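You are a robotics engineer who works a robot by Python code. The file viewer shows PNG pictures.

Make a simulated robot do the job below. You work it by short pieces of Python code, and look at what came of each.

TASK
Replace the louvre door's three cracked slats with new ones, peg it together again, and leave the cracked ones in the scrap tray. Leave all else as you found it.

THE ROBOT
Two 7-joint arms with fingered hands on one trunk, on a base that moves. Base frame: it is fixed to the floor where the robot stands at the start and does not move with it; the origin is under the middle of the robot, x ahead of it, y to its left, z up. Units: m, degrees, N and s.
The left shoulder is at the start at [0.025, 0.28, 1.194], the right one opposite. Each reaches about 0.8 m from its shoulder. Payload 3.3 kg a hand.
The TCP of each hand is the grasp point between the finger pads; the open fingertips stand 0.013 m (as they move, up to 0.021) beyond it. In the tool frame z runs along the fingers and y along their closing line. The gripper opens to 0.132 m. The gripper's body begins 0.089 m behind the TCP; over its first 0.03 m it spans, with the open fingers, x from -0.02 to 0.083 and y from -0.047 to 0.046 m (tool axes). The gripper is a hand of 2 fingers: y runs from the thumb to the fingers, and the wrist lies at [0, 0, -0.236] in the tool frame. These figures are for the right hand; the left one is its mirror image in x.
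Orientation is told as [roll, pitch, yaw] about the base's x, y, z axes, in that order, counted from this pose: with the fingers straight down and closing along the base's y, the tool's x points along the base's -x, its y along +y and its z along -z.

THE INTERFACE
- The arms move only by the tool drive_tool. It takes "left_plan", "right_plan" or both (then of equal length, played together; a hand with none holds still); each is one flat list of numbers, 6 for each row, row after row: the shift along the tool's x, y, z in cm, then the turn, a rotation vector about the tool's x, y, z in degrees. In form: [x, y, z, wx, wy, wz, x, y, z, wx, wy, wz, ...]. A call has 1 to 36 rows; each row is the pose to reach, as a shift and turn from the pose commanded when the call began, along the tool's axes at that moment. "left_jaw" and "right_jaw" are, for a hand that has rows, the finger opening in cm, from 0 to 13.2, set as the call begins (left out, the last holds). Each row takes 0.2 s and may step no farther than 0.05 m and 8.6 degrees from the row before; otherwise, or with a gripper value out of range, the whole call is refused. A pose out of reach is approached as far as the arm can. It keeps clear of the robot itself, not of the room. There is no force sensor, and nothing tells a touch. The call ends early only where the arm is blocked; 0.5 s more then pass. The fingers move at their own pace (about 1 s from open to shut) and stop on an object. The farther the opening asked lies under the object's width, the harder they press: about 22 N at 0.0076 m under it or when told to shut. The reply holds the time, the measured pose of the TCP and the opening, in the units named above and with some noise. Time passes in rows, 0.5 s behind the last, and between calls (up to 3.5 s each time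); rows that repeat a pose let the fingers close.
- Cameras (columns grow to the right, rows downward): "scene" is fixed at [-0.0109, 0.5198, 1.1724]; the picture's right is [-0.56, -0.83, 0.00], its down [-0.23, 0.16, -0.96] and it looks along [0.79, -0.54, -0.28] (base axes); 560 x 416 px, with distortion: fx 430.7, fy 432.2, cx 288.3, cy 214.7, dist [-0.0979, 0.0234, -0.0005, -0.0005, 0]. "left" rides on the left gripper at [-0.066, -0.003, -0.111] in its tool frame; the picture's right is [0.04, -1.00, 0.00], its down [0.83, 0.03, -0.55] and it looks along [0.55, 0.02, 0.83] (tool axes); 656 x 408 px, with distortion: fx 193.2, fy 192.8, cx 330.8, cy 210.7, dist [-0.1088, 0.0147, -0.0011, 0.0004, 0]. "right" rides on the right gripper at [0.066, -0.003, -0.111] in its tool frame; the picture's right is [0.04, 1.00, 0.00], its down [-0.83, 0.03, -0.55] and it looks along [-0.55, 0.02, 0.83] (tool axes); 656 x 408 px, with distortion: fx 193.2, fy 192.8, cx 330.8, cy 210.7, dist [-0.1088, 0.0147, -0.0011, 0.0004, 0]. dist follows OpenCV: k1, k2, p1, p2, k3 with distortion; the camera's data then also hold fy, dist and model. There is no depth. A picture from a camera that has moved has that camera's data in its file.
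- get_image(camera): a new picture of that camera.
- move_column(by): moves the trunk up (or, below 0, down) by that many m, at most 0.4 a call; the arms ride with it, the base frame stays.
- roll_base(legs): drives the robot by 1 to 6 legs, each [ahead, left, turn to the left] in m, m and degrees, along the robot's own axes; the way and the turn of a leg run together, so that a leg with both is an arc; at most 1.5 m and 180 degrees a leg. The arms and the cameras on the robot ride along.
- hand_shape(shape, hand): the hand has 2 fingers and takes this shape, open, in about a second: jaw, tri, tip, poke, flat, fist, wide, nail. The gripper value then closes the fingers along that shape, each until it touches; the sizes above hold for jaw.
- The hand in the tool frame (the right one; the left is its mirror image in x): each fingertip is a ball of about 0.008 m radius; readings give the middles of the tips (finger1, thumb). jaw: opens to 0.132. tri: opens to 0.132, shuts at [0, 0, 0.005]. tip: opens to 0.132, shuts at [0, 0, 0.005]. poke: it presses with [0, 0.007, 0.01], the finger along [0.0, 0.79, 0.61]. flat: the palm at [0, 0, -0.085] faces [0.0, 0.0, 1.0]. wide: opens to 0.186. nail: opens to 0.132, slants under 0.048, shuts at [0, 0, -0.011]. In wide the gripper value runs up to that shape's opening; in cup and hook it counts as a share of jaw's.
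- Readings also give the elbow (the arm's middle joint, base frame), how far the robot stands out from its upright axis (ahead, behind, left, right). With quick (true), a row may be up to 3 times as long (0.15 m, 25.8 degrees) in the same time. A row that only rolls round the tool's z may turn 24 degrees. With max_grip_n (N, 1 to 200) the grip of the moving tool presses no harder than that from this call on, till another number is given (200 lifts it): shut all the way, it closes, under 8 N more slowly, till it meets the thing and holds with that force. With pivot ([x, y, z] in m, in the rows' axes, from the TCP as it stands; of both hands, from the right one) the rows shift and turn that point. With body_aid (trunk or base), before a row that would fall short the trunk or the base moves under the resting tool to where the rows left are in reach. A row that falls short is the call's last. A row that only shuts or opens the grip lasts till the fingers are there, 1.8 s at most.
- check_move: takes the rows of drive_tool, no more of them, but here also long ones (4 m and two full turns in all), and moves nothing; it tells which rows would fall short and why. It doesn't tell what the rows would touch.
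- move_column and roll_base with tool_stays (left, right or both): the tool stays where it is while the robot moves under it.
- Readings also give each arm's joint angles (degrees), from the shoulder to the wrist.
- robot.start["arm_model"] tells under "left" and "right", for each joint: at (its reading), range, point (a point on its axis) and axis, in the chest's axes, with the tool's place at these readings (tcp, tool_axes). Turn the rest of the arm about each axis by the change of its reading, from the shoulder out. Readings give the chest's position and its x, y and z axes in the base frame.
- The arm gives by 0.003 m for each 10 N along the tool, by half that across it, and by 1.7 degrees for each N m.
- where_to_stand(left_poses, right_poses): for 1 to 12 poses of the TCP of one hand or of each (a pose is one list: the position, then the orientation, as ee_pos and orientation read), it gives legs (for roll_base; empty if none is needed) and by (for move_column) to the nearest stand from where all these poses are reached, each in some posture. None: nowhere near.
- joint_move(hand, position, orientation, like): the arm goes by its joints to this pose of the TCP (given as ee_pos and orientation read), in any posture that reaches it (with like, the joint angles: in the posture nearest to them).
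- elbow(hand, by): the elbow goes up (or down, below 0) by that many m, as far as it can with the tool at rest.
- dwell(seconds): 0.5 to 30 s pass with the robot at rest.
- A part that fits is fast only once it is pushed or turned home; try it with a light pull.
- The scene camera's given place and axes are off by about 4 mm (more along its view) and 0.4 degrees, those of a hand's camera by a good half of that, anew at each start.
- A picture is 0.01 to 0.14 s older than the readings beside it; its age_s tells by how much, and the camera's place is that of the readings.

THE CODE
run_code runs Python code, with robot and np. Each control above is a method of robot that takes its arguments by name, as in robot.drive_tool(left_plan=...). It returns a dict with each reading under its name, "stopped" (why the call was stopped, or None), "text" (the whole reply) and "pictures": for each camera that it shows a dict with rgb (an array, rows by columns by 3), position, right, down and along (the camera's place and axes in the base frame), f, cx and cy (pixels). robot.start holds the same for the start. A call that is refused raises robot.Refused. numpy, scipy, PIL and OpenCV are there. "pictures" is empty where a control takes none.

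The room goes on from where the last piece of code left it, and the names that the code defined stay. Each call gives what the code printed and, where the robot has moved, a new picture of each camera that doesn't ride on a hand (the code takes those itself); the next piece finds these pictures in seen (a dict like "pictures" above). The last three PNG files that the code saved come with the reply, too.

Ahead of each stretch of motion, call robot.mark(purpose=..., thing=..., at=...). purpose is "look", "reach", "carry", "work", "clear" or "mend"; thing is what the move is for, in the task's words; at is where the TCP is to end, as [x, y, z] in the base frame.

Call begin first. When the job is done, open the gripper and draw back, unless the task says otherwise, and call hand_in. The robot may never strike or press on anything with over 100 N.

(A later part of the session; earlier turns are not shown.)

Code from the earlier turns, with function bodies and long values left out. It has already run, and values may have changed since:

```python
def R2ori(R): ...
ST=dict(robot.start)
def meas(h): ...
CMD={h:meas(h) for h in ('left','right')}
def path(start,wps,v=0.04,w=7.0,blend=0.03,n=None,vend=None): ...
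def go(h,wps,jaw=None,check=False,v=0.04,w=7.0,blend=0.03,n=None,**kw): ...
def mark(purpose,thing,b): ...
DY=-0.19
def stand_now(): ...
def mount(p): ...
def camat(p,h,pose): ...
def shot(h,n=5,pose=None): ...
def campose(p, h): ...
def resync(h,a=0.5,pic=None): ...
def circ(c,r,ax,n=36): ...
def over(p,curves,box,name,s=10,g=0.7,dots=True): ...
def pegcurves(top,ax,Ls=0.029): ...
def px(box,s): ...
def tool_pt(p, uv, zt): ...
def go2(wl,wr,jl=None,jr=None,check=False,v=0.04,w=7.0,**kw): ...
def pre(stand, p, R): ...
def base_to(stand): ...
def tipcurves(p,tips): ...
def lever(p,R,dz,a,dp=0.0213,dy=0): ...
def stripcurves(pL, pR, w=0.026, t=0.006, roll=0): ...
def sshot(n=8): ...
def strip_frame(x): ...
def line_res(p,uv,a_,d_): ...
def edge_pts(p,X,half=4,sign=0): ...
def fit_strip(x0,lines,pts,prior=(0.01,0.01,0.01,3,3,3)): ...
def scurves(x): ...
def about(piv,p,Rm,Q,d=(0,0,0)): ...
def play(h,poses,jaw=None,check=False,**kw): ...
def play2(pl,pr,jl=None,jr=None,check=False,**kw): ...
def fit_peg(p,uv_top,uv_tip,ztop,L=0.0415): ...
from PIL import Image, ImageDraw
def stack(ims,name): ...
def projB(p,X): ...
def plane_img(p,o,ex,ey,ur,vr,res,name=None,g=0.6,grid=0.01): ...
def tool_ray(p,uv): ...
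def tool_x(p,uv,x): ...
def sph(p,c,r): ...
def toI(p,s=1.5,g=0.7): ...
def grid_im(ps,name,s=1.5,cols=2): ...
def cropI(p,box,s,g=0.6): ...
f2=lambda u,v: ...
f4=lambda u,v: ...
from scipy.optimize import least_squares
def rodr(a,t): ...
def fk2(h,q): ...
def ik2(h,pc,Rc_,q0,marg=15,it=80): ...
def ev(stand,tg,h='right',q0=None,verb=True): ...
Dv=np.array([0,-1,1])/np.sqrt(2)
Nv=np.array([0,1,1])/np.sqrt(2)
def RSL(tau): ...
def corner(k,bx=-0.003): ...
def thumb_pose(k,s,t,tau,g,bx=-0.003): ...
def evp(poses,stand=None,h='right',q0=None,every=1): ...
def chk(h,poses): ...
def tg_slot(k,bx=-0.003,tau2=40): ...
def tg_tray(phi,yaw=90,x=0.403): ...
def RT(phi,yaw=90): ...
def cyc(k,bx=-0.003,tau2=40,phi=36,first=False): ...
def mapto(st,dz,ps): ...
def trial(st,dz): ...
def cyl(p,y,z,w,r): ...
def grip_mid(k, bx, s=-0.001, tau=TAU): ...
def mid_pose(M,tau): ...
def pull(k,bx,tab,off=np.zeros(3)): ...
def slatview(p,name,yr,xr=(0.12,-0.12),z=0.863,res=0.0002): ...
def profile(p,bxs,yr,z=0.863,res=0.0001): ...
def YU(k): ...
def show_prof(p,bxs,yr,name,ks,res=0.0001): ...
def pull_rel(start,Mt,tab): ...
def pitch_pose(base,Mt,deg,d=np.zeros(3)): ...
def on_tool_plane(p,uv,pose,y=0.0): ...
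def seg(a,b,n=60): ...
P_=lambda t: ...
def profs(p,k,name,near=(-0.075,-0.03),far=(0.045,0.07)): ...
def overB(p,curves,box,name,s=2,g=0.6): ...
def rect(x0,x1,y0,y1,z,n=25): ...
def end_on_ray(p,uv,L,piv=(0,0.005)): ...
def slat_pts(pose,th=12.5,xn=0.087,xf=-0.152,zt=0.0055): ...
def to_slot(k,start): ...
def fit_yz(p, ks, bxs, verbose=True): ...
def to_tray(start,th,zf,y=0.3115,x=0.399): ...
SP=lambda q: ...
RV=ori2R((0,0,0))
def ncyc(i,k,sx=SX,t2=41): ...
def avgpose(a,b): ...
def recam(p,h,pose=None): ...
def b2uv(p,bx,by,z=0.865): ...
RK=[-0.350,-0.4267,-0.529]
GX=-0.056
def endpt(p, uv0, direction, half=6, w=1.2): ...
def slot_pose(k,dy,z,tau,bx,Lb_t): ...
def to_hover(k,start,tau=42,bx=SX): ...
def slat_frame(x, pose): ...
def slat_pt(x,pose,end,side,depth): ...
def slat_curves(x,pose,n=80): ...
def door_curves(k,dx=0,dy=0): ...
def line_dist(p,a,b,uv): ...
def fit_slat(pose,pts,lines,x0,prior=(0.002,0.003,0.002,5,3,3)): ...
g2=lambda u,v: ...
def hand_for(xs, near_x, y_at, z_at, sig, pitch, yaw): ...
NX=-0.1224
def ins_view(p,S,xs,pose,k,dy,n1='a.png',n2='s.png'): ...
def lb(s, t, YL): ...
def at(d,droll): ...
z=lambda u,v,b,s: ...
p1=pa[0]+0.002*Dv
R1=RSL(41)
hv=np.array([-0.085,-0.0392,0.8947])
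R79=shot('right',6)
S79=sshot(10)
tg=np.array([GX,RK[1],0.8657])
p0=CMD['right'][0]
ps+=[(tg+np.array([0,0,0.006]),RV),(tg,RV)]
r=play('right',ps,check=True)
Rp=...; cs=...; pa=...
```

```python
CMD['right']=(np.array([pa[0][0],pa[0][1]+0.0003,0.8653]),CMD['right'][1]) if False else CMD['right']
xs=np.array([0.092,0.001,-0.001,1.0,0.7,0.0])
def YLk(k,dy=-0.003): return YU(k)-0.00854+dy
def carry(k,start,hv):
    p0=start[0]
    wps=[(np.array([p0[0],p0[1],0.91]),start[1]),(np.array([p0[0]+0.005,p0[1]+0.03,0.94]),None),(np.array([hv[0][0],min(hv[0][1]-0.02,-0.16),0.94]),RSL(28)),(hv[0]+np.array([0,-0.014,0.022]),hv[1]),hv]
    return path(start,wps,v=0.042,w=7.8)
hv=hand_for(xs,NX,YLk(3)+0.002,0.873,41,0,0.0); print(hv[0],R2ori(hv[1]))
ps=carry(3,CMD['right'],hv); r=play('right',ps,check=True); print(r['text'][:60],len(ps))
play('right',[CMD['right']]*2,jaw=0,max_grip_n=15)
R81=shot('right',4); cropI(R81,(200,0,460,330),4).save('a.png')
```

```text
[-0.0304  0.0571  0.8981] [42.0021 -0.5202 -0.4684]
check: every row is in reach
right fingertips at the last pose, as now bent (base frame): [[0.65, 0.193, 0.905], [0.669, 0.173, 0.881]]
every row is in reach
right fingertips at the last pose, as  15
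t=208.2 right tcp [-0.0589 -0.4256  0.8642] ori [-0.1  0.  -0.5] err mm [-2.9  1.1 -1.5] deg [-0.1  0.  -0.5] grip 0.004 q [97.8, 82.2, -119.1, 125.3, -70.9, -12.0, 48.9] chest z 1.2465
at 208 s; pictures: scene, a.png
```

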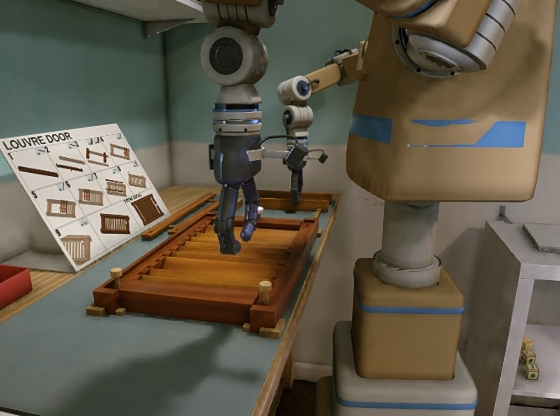

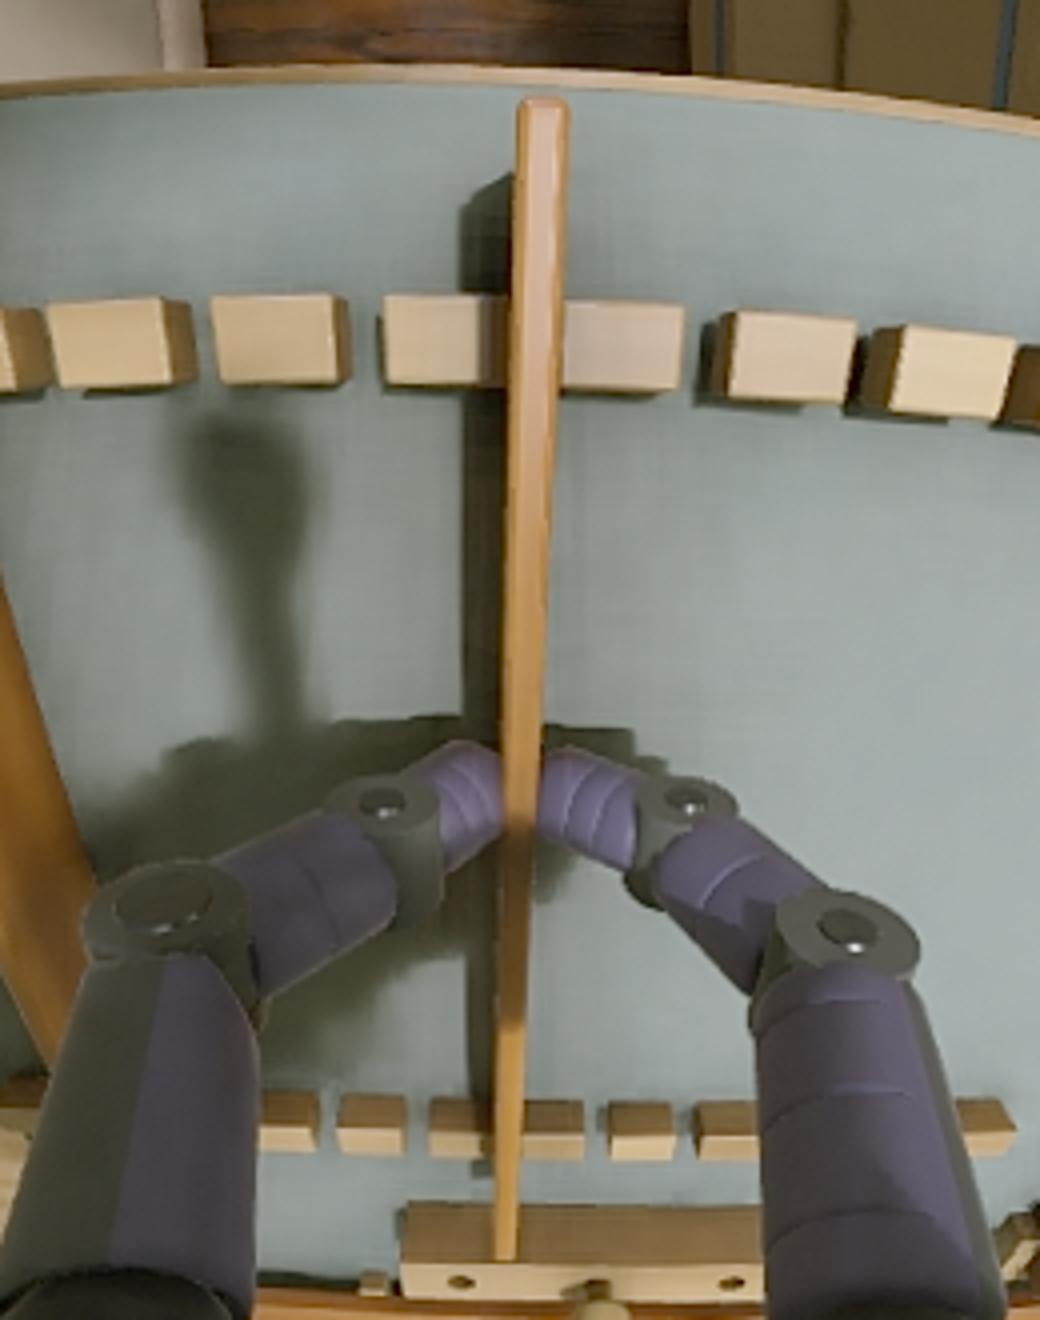

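```python
pa81=pa
mark('carry','new slat',hv[0]); play('right',ps)
R82=shot('right',6); S82=sshot(10); pa=avgpose(meas('right'),campose(R82['raw'],'right')); Rp=recam(R82,'right',pa); print(pa[0],R2ori(pa[1]))
a=cropI(R81,(310,10,360,60),16); b=cropI(R82,(310,10,360,60),16); c=cropI(R81,(302,280,352,330),16); d=cropI(R82,(302,280,352,330),16)
I=Image.new('RGB',(1604,1604)); I.paste(a,(0,0)); I.paste(b,(804,0)); I.paste(c,(0,804)); I.paste(d,(804,804)); I.save('b.png')
ins_view(Rp,S82,xs,pa,3,-0.003)
```

```text
t=212.2 right tcp [-0.0329  0.0596  0.8971] ori [41.8 -0.5 -0.8] err mm [-2.5  2.5 -1. ] deg [-0.2  0.  -0.4] grip 0.0036 q [79.2, 21.9, -106.4, 111.8, -30.2, -18.5, 82.8] chest z 1.2445  
[-0.0327  0.0595  0.8975] [41.8839 -0.5174 -0.8301]
at 212 s; pictures: scene, b.png, a.png, s.png
```

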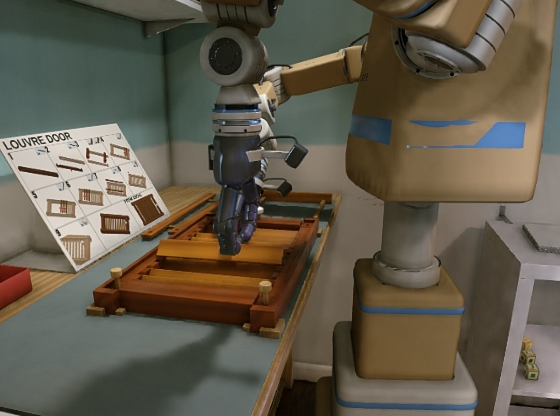

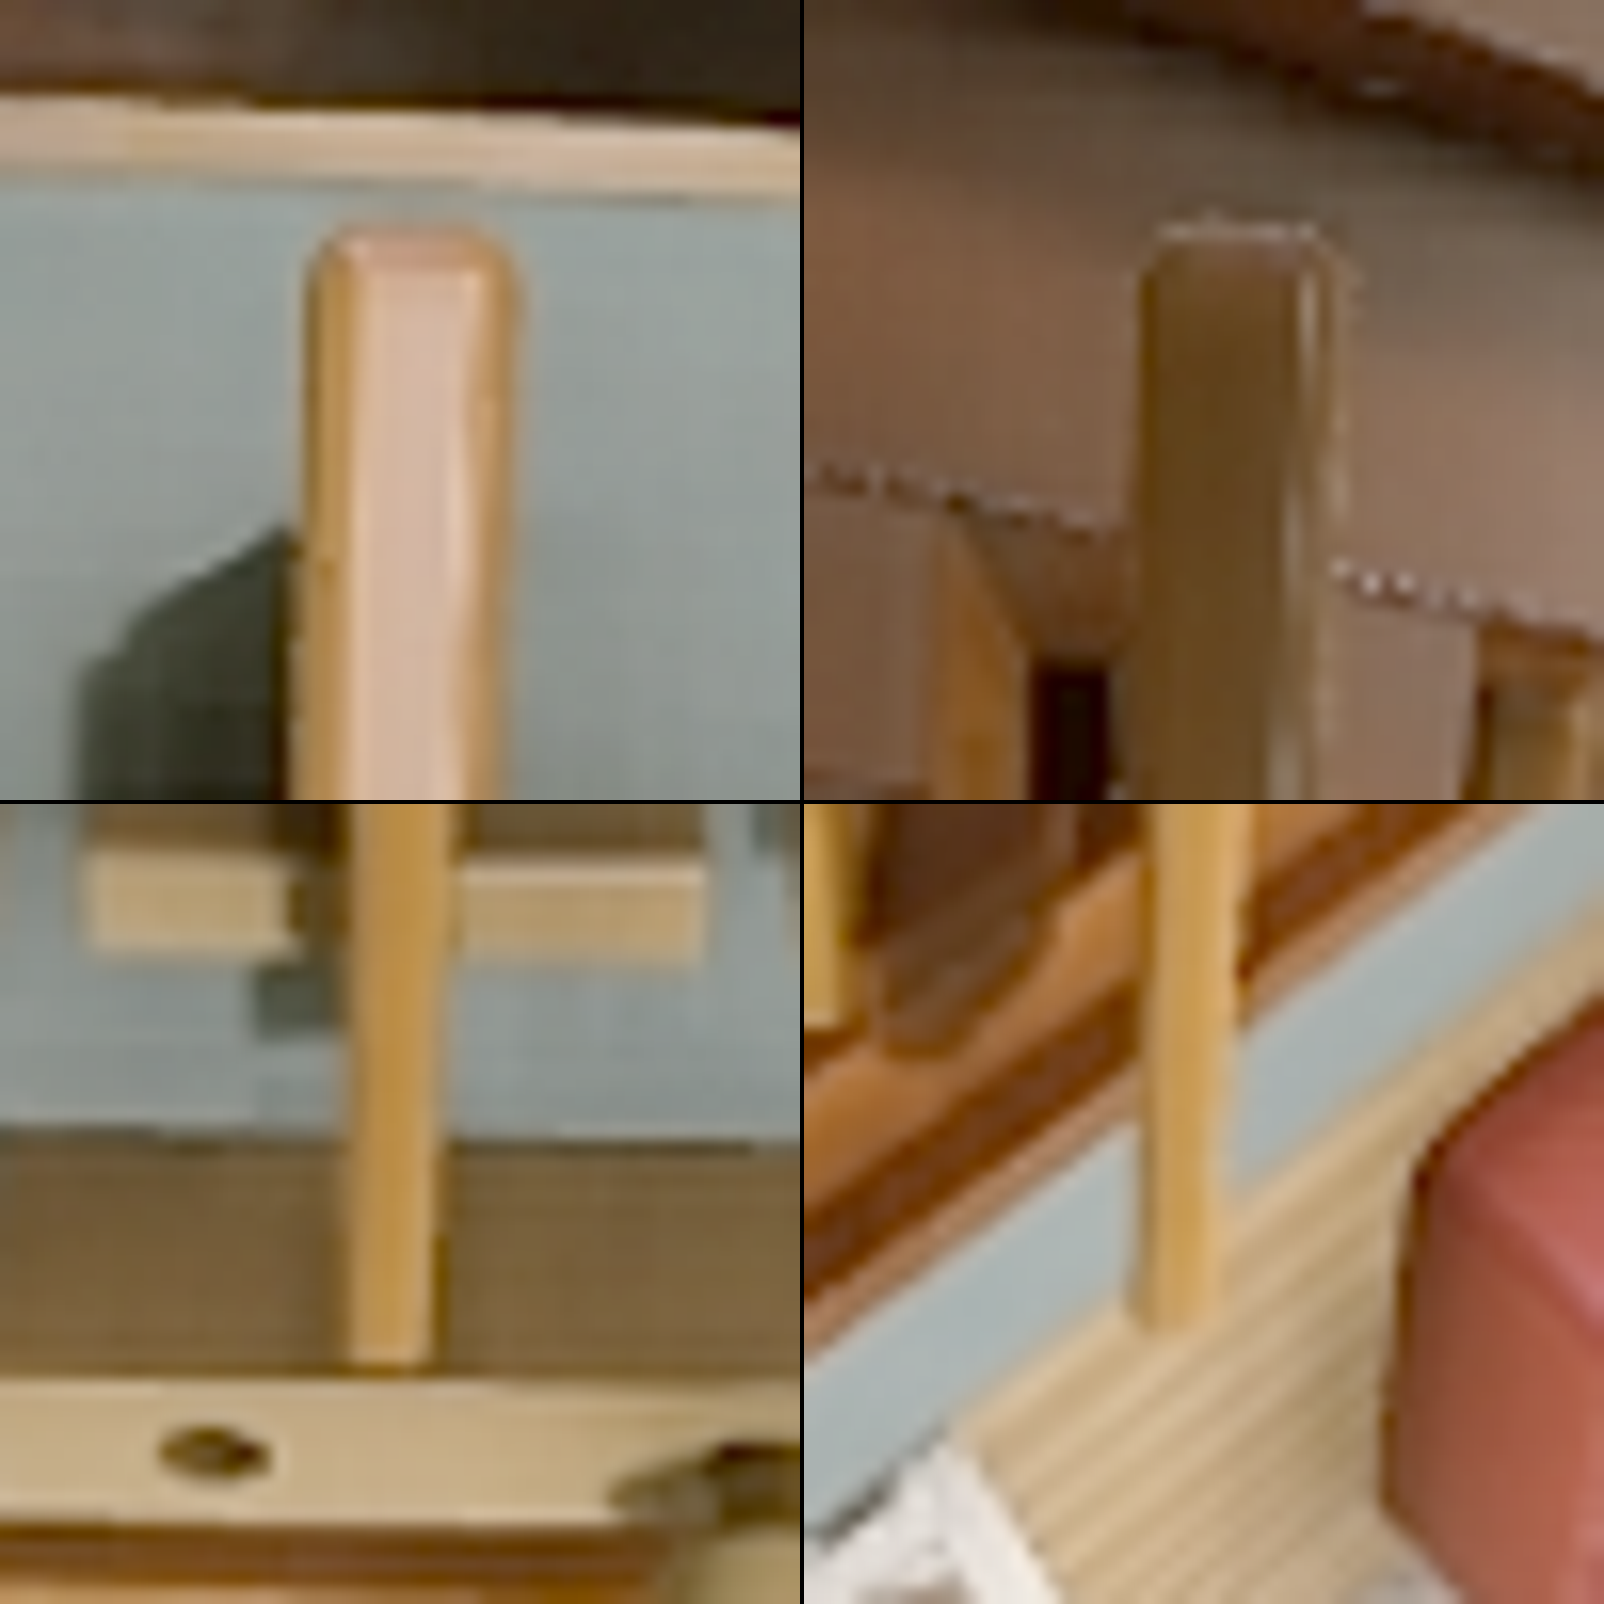

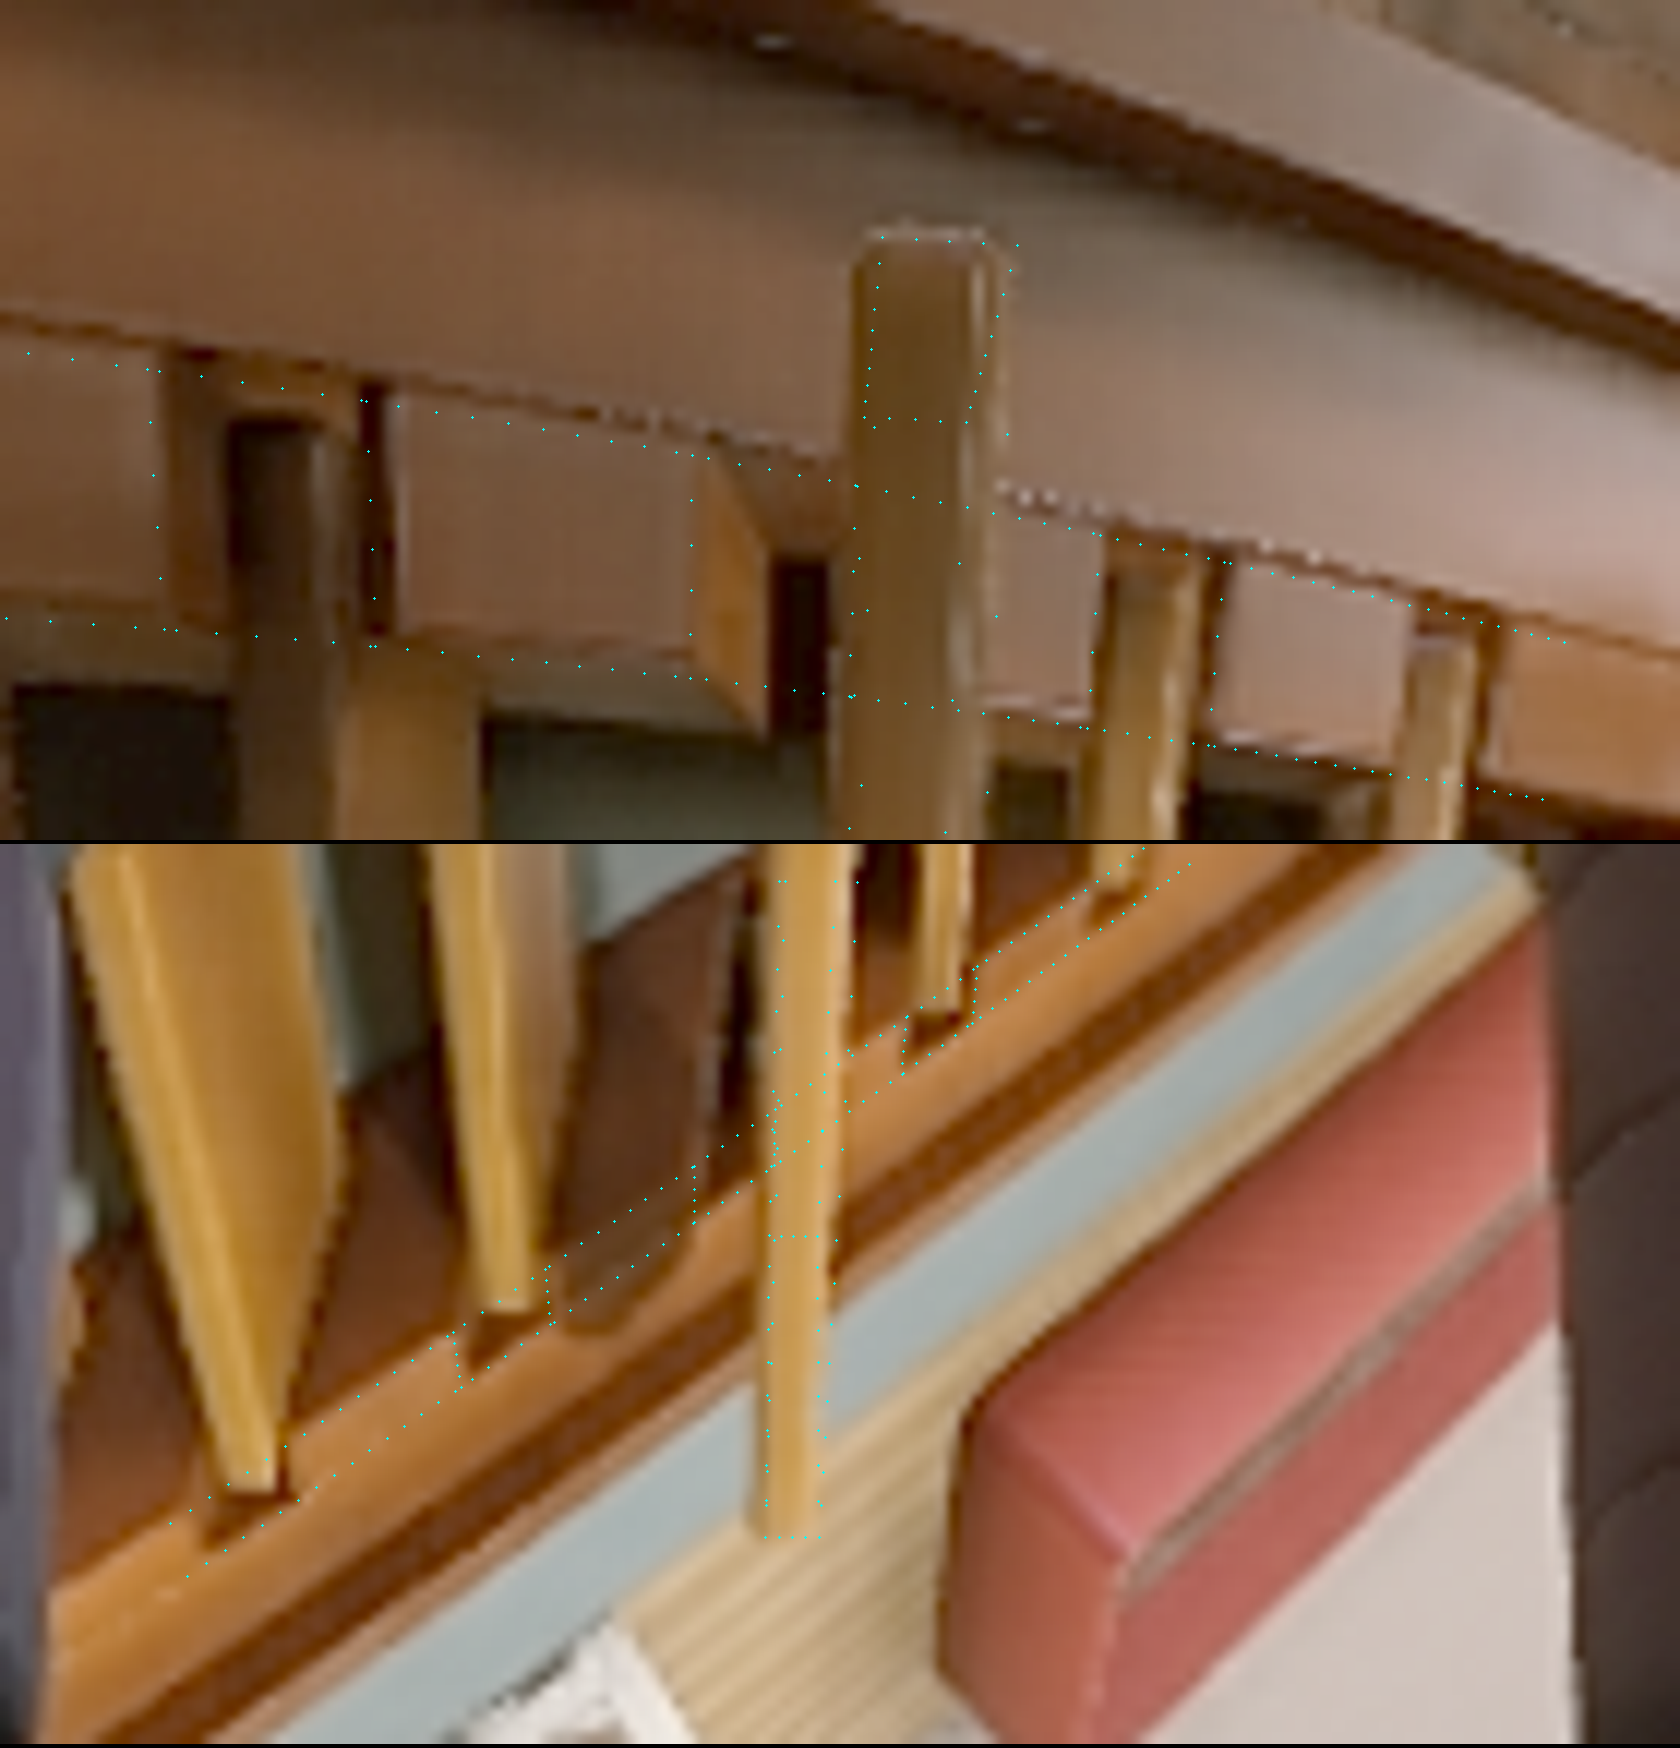

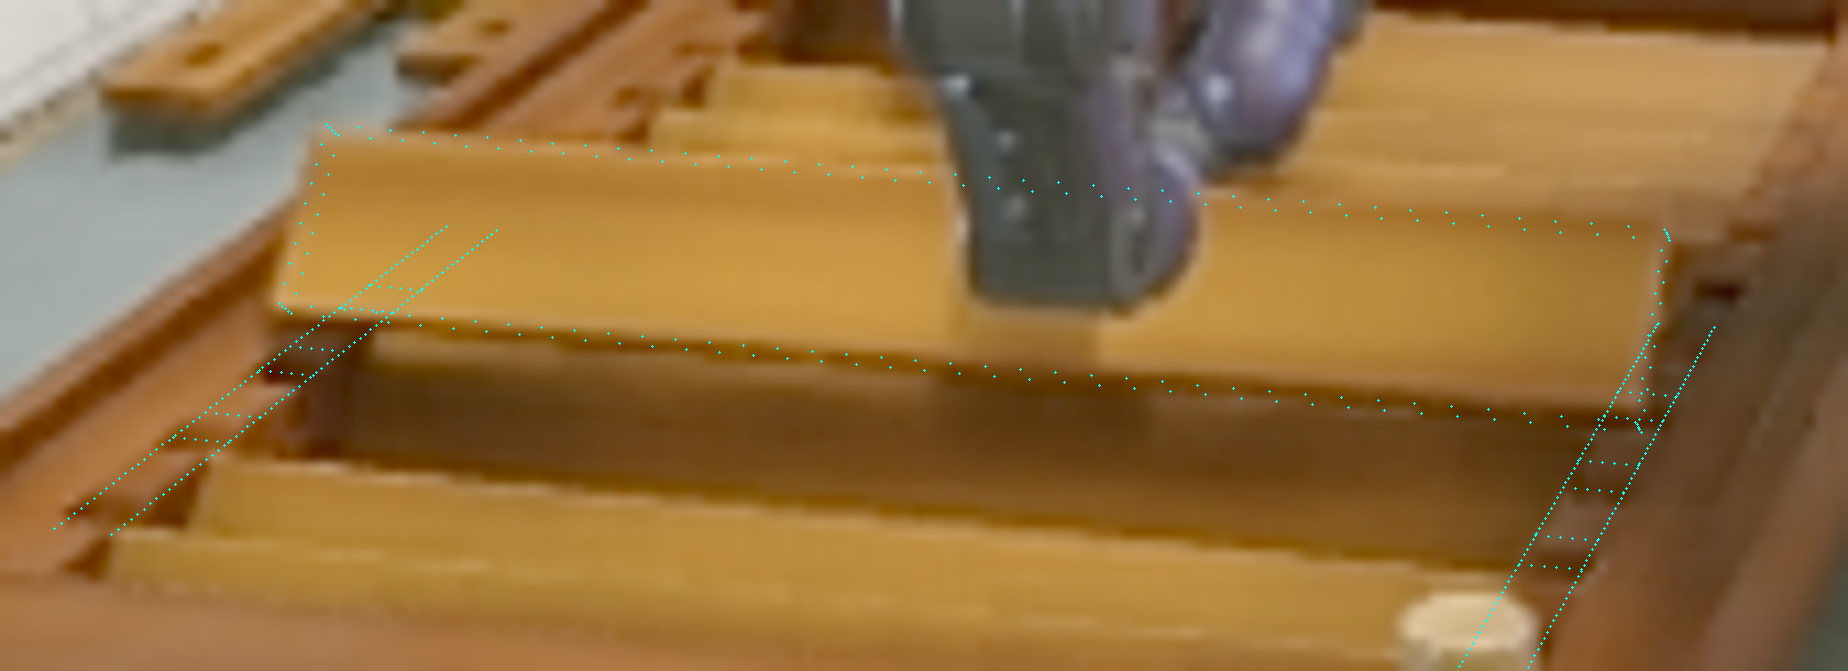

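```python
bN=(260,5);bF=(260,255)
def fit_door(p,obs,x0=(0,-0.003,0,0)):
    def P(x,k,edge,bx):
        y=YU(k)+(-0.00854 if edge=='l' else 0.0025)+x[1]+np.radians(DY+x[3])*bx
        return np.array([bx+x[0]-np.radians(x[3])*y*0,y,0.8645+x[2]])
    def f(x):
        r=[]
        for k,e,bx,uv,w in obs: r+=list(w*(projB(p,P(x,k,e,bx))[0]-uv))
        return np.r_[r,0.3*x[2]/0.001]
    s=least_squares(f,np.array(x0,float),x_scale=[1e-3,1e-3,1e-3,1]); print('door',np.round(s.x[:3]*1000,2),round(s.x[3],2),'res',np.round(s.fun,1)); return s.x
N=lambda u,v:np.array(z(u,v,bN,12)); F=lambda u,v:np.array(z(u,v-844,bF,12))
obs=[(4,'l',-0.1232,N(163,348),1),(4,'l',-0.1132,N(168,605),1),(4,'u',-0.1232,N(392,385),1),(4,'u',-0.1132,N(398,635),1),(3,'l',-0.1232,N(705,440),1),(3,'l',-0.1132,N(697,662),1),
 (2,'l',-0.1232,N(1107,522),1),(2,'l',-0.1132,N(1092,715),1),(2,'u',-0.1232,N(1232,545),1),(2,'u',-0.1132,N(1212,733),1),(1,'l',-0.1232,N(1420,590),1),(1,'u',-0.1232,N(1503,612),1),
 (5,'l',0.1168,F(200,1555),0.7),(4,'l',0.1168,F(465,1380),0.7),(2,'l',0.1168,F(905,1066),0.7)]
xd=fit_door(Rp,obs)
# slat: rack picture first (slat level and upright there), then now
b1=(310,10);b2=(302,280); A=lambda u,v:np.array(z(u,v,b1,16)); C=lambda u,v:np.array(z(u,v-804,b2,16))
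Rq=recam(R81,'right',pa81)
x81=fit_slat(pa81,[(Rq,(0,0,0),A(416,226),1),(Rq,(1,0,0),C(391,1364),1)],[(Rq,(0,0),A(397,790),1),(Rq,(0,0),C(400,820),1)],np.array([0.092,0.001,-0.001,0,0,0.5]),prior=(0.003,0.003,0.003,0.5,0.2,2))
print([np.round(slat_pt(x81,pa81,e,0,0),4) for e in (0,1)])
uv=projB(S82,[(0.12,YU(3),0.88),(-0.125,YU(3),0.87)]); bS=(int(uv[0,0])-20,int(uv[0,1])-25); Sx=lambda u,v:np.array(z(u,v,bS,11))
x82=fit_slat(pa,[(Rp,(0,0,0),A(1245-804,228),1),(Rp,(1,0,0),C(1172-804,1332),1),(S82,(0,-1,1),Sx(1643,424),0.4),(S82,(1,-1,1),Sx(280,316),0.4),(S82,(1,1,0),Sx(318,132),0.4),(S82,(0,1,0),Sx(1668,225),0.4)],
   [(Rp,(0,0),A(1222-804,790),1),(Rp,(0,0),C(1199-804,820),1)],x81,prior=(0.0005,0.002,0.0005,1.5,3,3))
for e in (0,1): print([np.round(slat_pt(x82,pa,e,s_,1),4) for s_ in (-1,1)])
```

```text
door [-0.91 -2.11 -0.55] -0.12 res [ 0.   0.2  0.9  0.4 -0.9 -0.1 -0.8 -0.6 -0.1 -0.1  0.3 -0.1  0.1 -0.1  0.2 -0.2 -0.1  0.3  0.2 -0.1 -0.3  0.2  0.7  0.4 -0.1  0.1 -0.2 -0.3 -0.1 -0.2 -0.2]
x [92.4  0.2 -1.9] [-0.   -0.01 -0.39] res [ 0.   0.  -0.2 -0.  -0.1  0.3]
[array([-0.1516, -0.4254,  0.8668]), array([ 0.0869, -0.4259,  0.8669])]
x [92.   0.2 -1.9] [-0.28  0.97  0.05] res [ 0.1 -0.   0.2 -0.1  0.   0.   0.5 -0.1  0.4 -0.2 -0.  -0.1 -0.1 -0.2]
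[array([-0.1248,  0.079 ,  0.8733]), array([-0.1248,  0.0828,  0.8767])]
[array([0.1137, 0.0781, 0.8723]), array([0.1137, 0.0818, 0.8757])]
at 212 s; pictures: none, as the robot has not moved
```

```python
xs=x82; CMD['right']=pa
YL=YU(3)-0.00854+xd[1]; FZ=0.8645+xd[2]; NX=-0.1232+xd[0]+0.0009; YAW=DY+xd[3]
t1=hand_for(xs,NX,YL+0.0012,FZ+0.0018,42.5,0,YAW); print(t1[0]-pa[0],R2ori(t1[1]))
mark('carry','new slat',t1[0]+np.array([0,0.008,-0.010]))
go('right',[t1],n=3)
R83=shot('right',6); S83=sshot(8); pa=avgpose(meas('right'),campose(R83['raw'],'right')); Rp=recam(R83,'right',pa); print(pa[0],R2ori(pa[1]))
def door_c(k,xd):
    cs=[]
    P=lambda bx,y:np.array([bx+xd[0],y+xd[1]+np.radians(DY+xd[3])*bx,0.8645+xd[2]])
    for bx in (-0.1232,-0.1132,0.1067,0.1168): cs.append(seg(P(bx,YU(k)-0.07),P(bx,YU(k)+0.07),90))
    for kk in (k-2,k-1,k,k+1):
        if 1<=kk<=11:
            for y in (YU(kk)-0.00854,YU(kk)+0.0025):
                for a,b in ((-0.1232,-0.1132),(0.1067,0.1168)): cs.append(seg(P(a,y),P(b,y),8))
    return cs
def ins2(p,S,xs,pose,k,xd):
    cs=slat_curves(xs,pose,40)+door_c(k,xd)
    stack([overB(p,cs,(260,5,400,75),None,12),overB(p,cs,(260,255,400,330),None,12)],'a.png')
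    if S is not None:
        uv=projB(S,[(0.12,YU(k),0.88),(-0.125,YU(k),0.87)]); b=(int(uv[0,0])-20,int(uv[0,1])-25,int(uv[1,0])+20,int(uv[1,1])+20)
        overB(S,cs,b,'s.png',11)
    for e in (0,1): print('end',e,[np.round(slat_pt(xs,pose,e,s_,1),4) for s_ in (-1,1)])
ins2(Rp,S83,xs,pa,3,xd); print(YL,FZ,NX)
```

```text
[ 0.0015 -0.0016 -0.0073] [42.2242 -0.757  -0.9254]
t=213.0 right tcp [-0.029   0.0564  0.8896] ori [42.6 -0.8 -0.7] err mm [ 2.2 -1.5 -0.6] deg [ 0.4 -0.   0.2] grip 0.0036 q [77.7, 22.6, -106.9, 110.9, -28.5, -18.5, 80.1] chest z 1.2445  
[-0.0295  0.0564  0.8903] [42.5761 -0.8506 -0.7743]
end 0 [array([-0.1215,  0.0761,  0.8658]), array([-0.1215,  0.0798,  0.8692])]
end 1 [array([0.117 , 0.0755, 0.8662]), array([0.117 , 0.0791, 0.8696])]
0.0758481392222715 0.8639495644795255 -0.12320918104513782
at 213 s; pictures: scene, a.png, s.png
```

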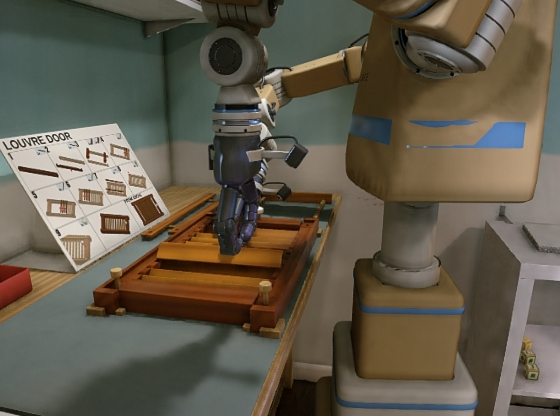

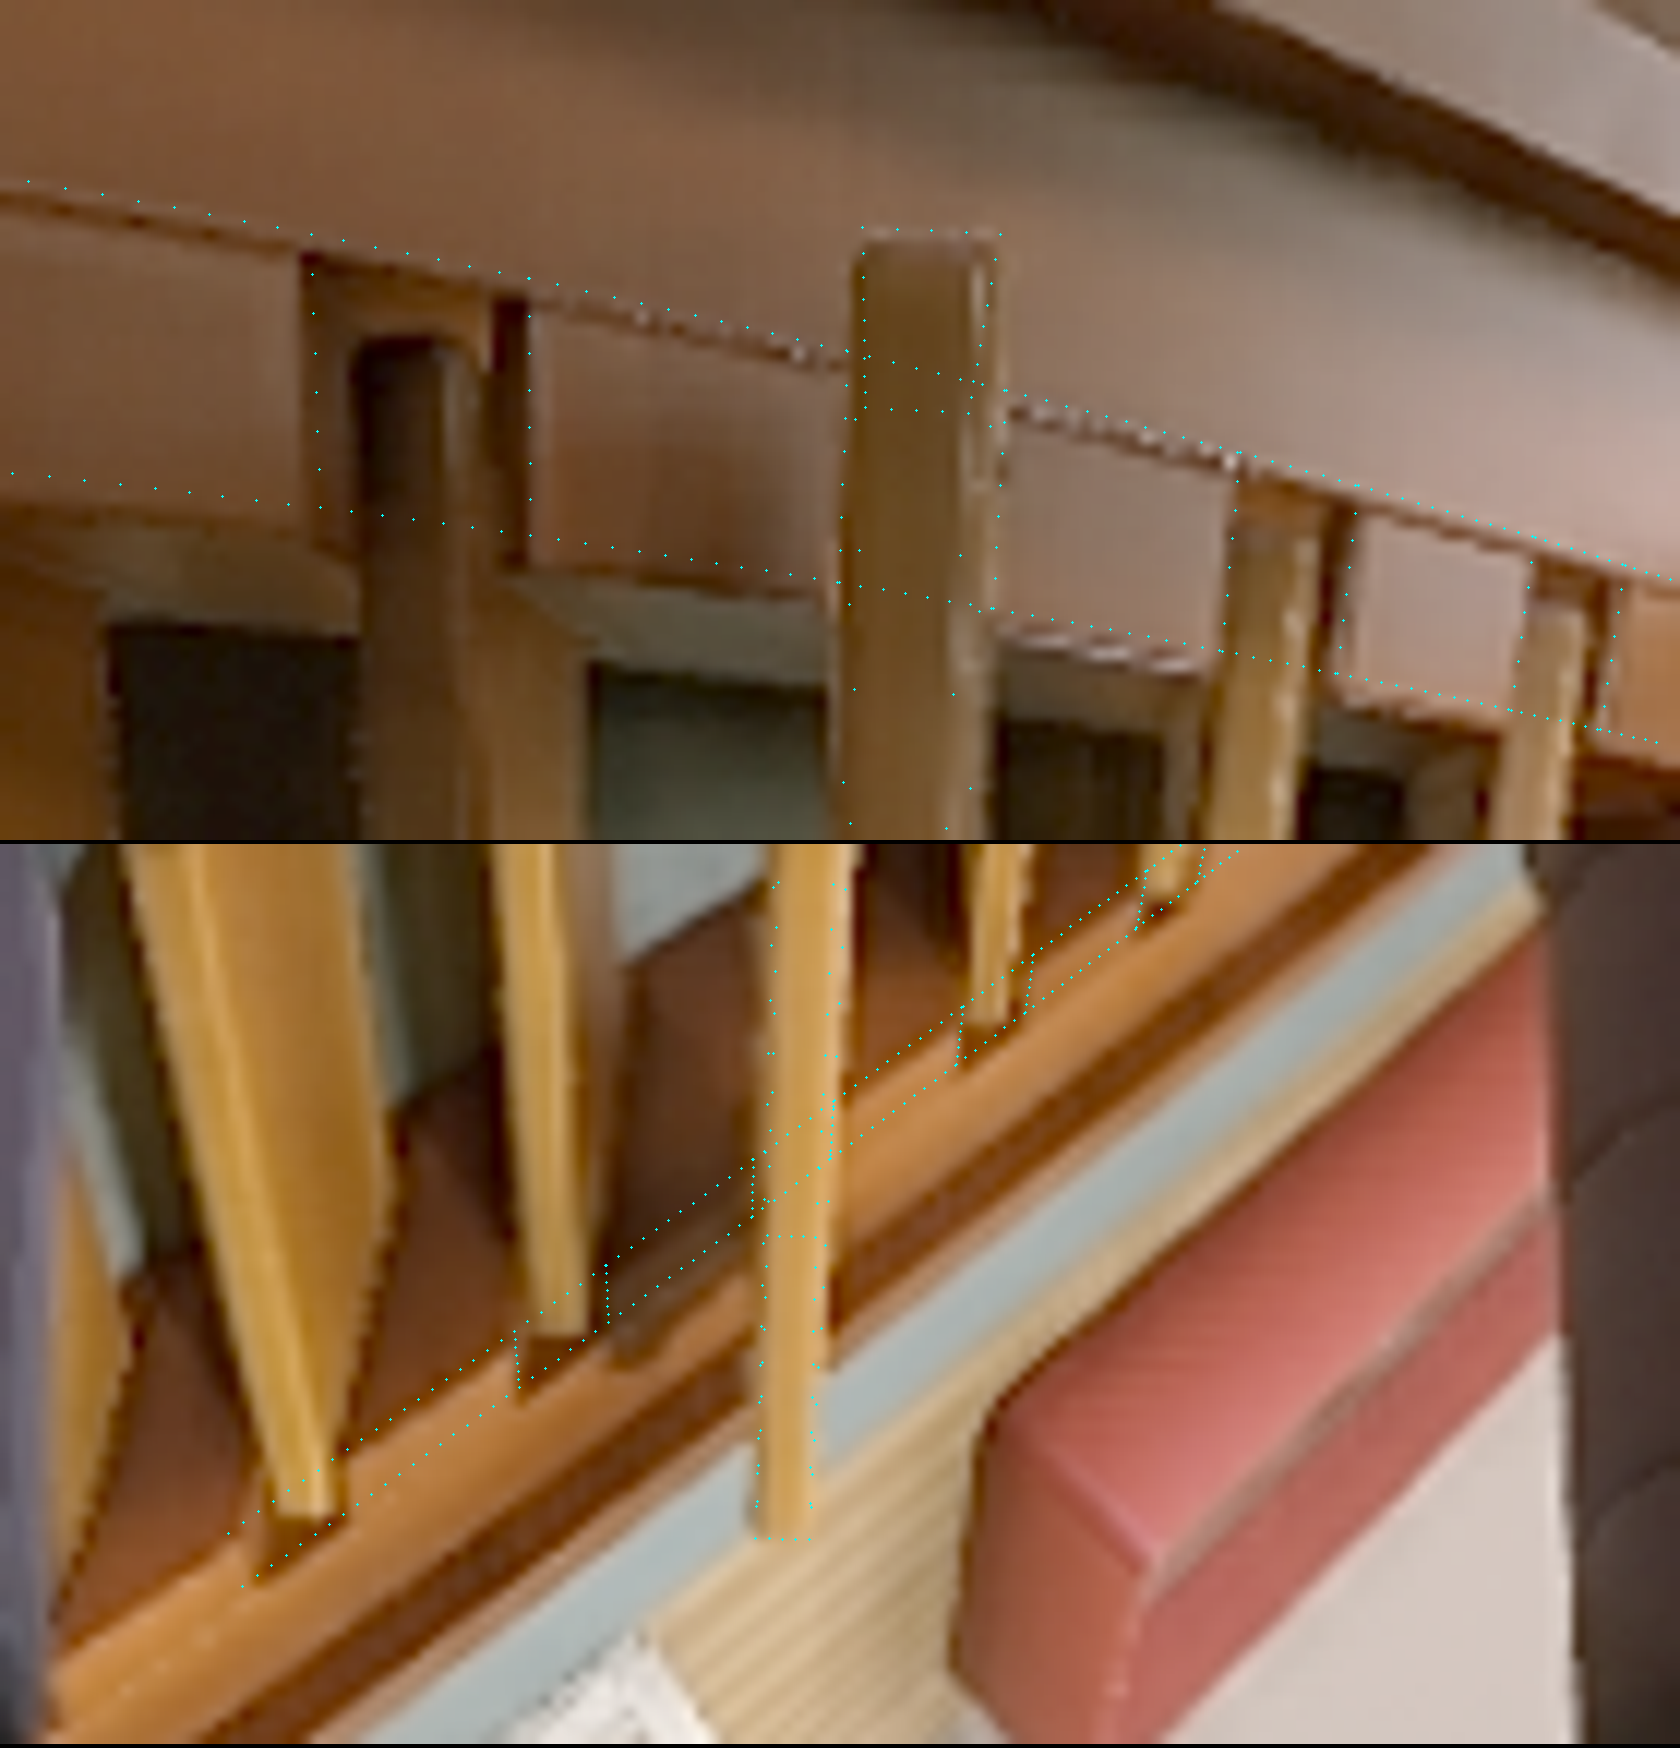

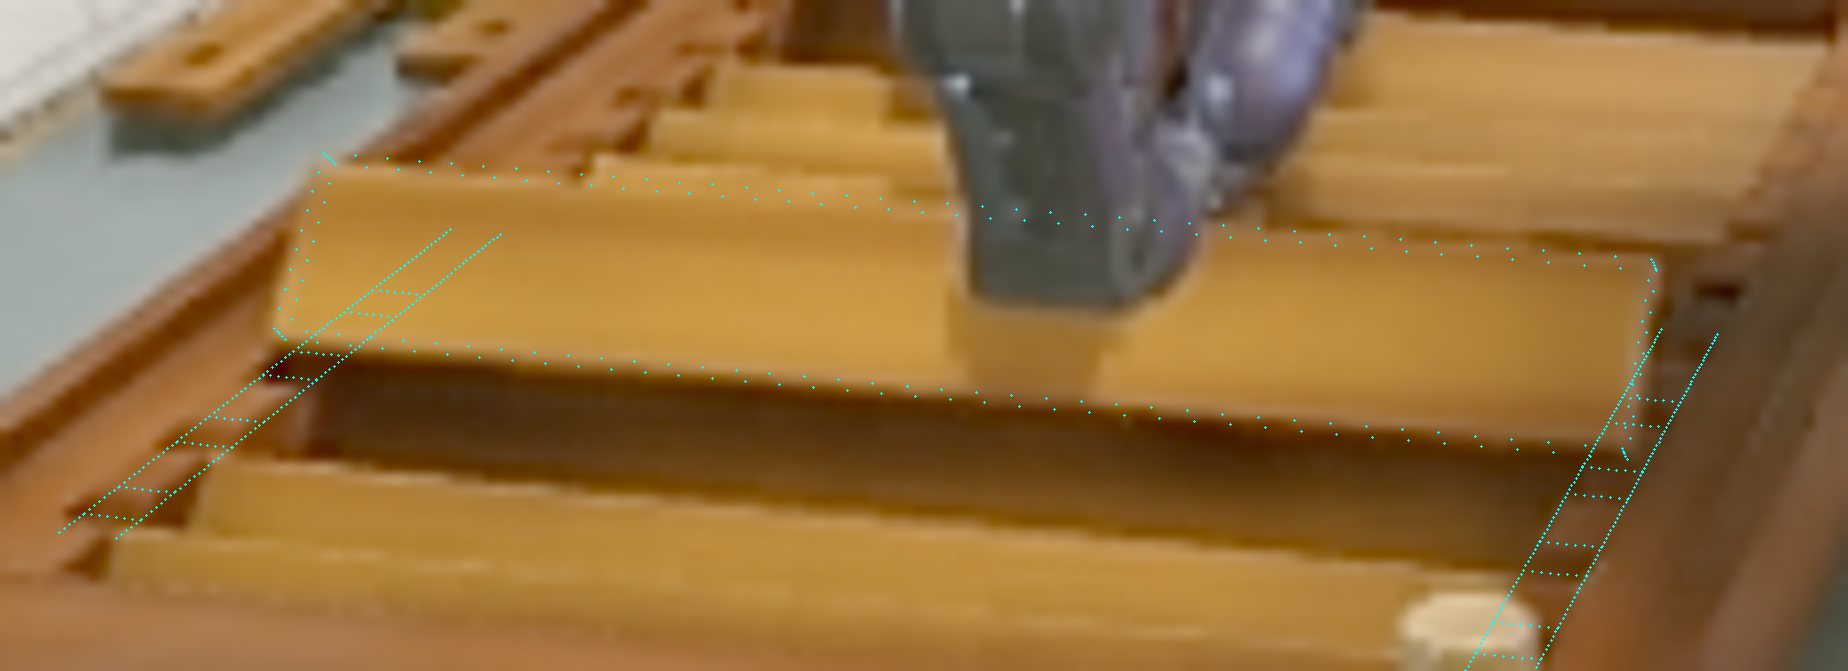

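```python
obs=[(4,'l',-0.1232,N(300,253),1),(4,'l',-0.1132,N(305,540),1),(4,'u',-0.1232,N(532,298),1),(4,'u',-0.1132,N(533,570),1),
 (2,'l',-0.1232,N(1233,465),1),(2,'l',-0.1132,N(1210,675),1),(2,'u',-0.1232,N(1358,497),1),(2,'u',-0.1132,N(1340,697),1),(1,'l',-0.1232,N(1533,552),1),(1,'u',-0.1232,N(1620,577),1),
 (5,'l',0.1168,F(252,1590),0.7),(4,'l',0.1168,F(516,1404),0.7),(2,'l',0.1168,F(960,1074),0.7)]
xd=fit_door(Rp,obs)
YL=YU(3)-0.00854+xd[1]; FZ=0.8645+xd[2]; NX=-0.1232+xd[0]+0.0009; YAW=DY+xd[3]
print(YL,FZ,NX,YAW)
def lbk(s,t): 
    v=np.array([0,YL,FZ])+(s-0.0071)*Dv+t*Nv; return v[1],v[2]
for s_ in (0.007,0.002,-0.005):
    t=hand_for(xs,NX,*lbk(s_,0.0),42.8,0,YAW); print(s_,np.round((t[0]-pa[0])*1000,1),R2ori(t[1]))
print(CMD['right'][0]-pa[0])
```

```text
door [ 0.17 -2.87  0.03] -0.1 res [ 0.2  0.5  0.6 -0.6 -0.8  0.3 -0.8 -0.9  0.4  0.5  0.8 -0.4 -0.2  0.6 -0.4 -0.4  0.   0.2  0.3  0.4  0.1  0.1  0.1 -0.2 -0.3  0.2  0. ]
0.07508747050004413 0.8645306468412987 -0.1221309160739279 -0.28900524646678427
0.007 [-0.7 -0.5 -1.5] [42.5242 -0.7538 -0.9072]
0.002 [-0.7  3.  -5. ] [42.5242 -0.7538 -0.9072]
-0.005 [ -0.7   7.9 -10. ] [42.5242 -0.7538 -0.9072]
[-0.0018  0.0015 -0.0001]
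at 213 s; pictures: none, as the robot has not moved
```

```python
CMD['right']=(pa[0],CMD['right'][1])
t=hand_for(xs,NX,*lbk(0.001,0.0003),42.8,0,YAW)
ps=[(pa[0]+np.array([-0.0007,0.0015,-0.0020]),CMD['right'][1]),(t[0]+0.002*Dv,CMD['right'][1]),(t[0],CMD['right'][1])]
play('right',ps)
R84=shot('right',6); S84=sshot(8); pa=avgpose(meas('right'),campose(R84['raw'],'right')); Rp=recam(R84,'right',pa); print(pa[0],R2ori(pa[1]))
ins2(Rp,S84,xs,pa,3,xd)
```

```text
t=214.1 right tcp [-0.0301  0.0605  0.8843] ori [42.6 -0.8 -0.7] err mm [ 0.1  0.3 -0.5] deg [ 0.4 -0.   0.2] grip 0.0036 q [76.9, 21.9, -107.1, 109.9, -28.0, -18.7, 79.6] chest z 1.2445  
[-0.0303  0.0607  0.8846] [42.5374 -0.8349 -0.7905]
end 0 [array([-0.1222,  0.0804,  0.8601]), array([-0.1222,  0.0841,  0.8635])]
end 1 [array([0.1163, 0.0797, 0.8604]), array([0.1163, 0.0834, 0.8638])]
at 214 s; pictures: scene, a.png, s.png
```

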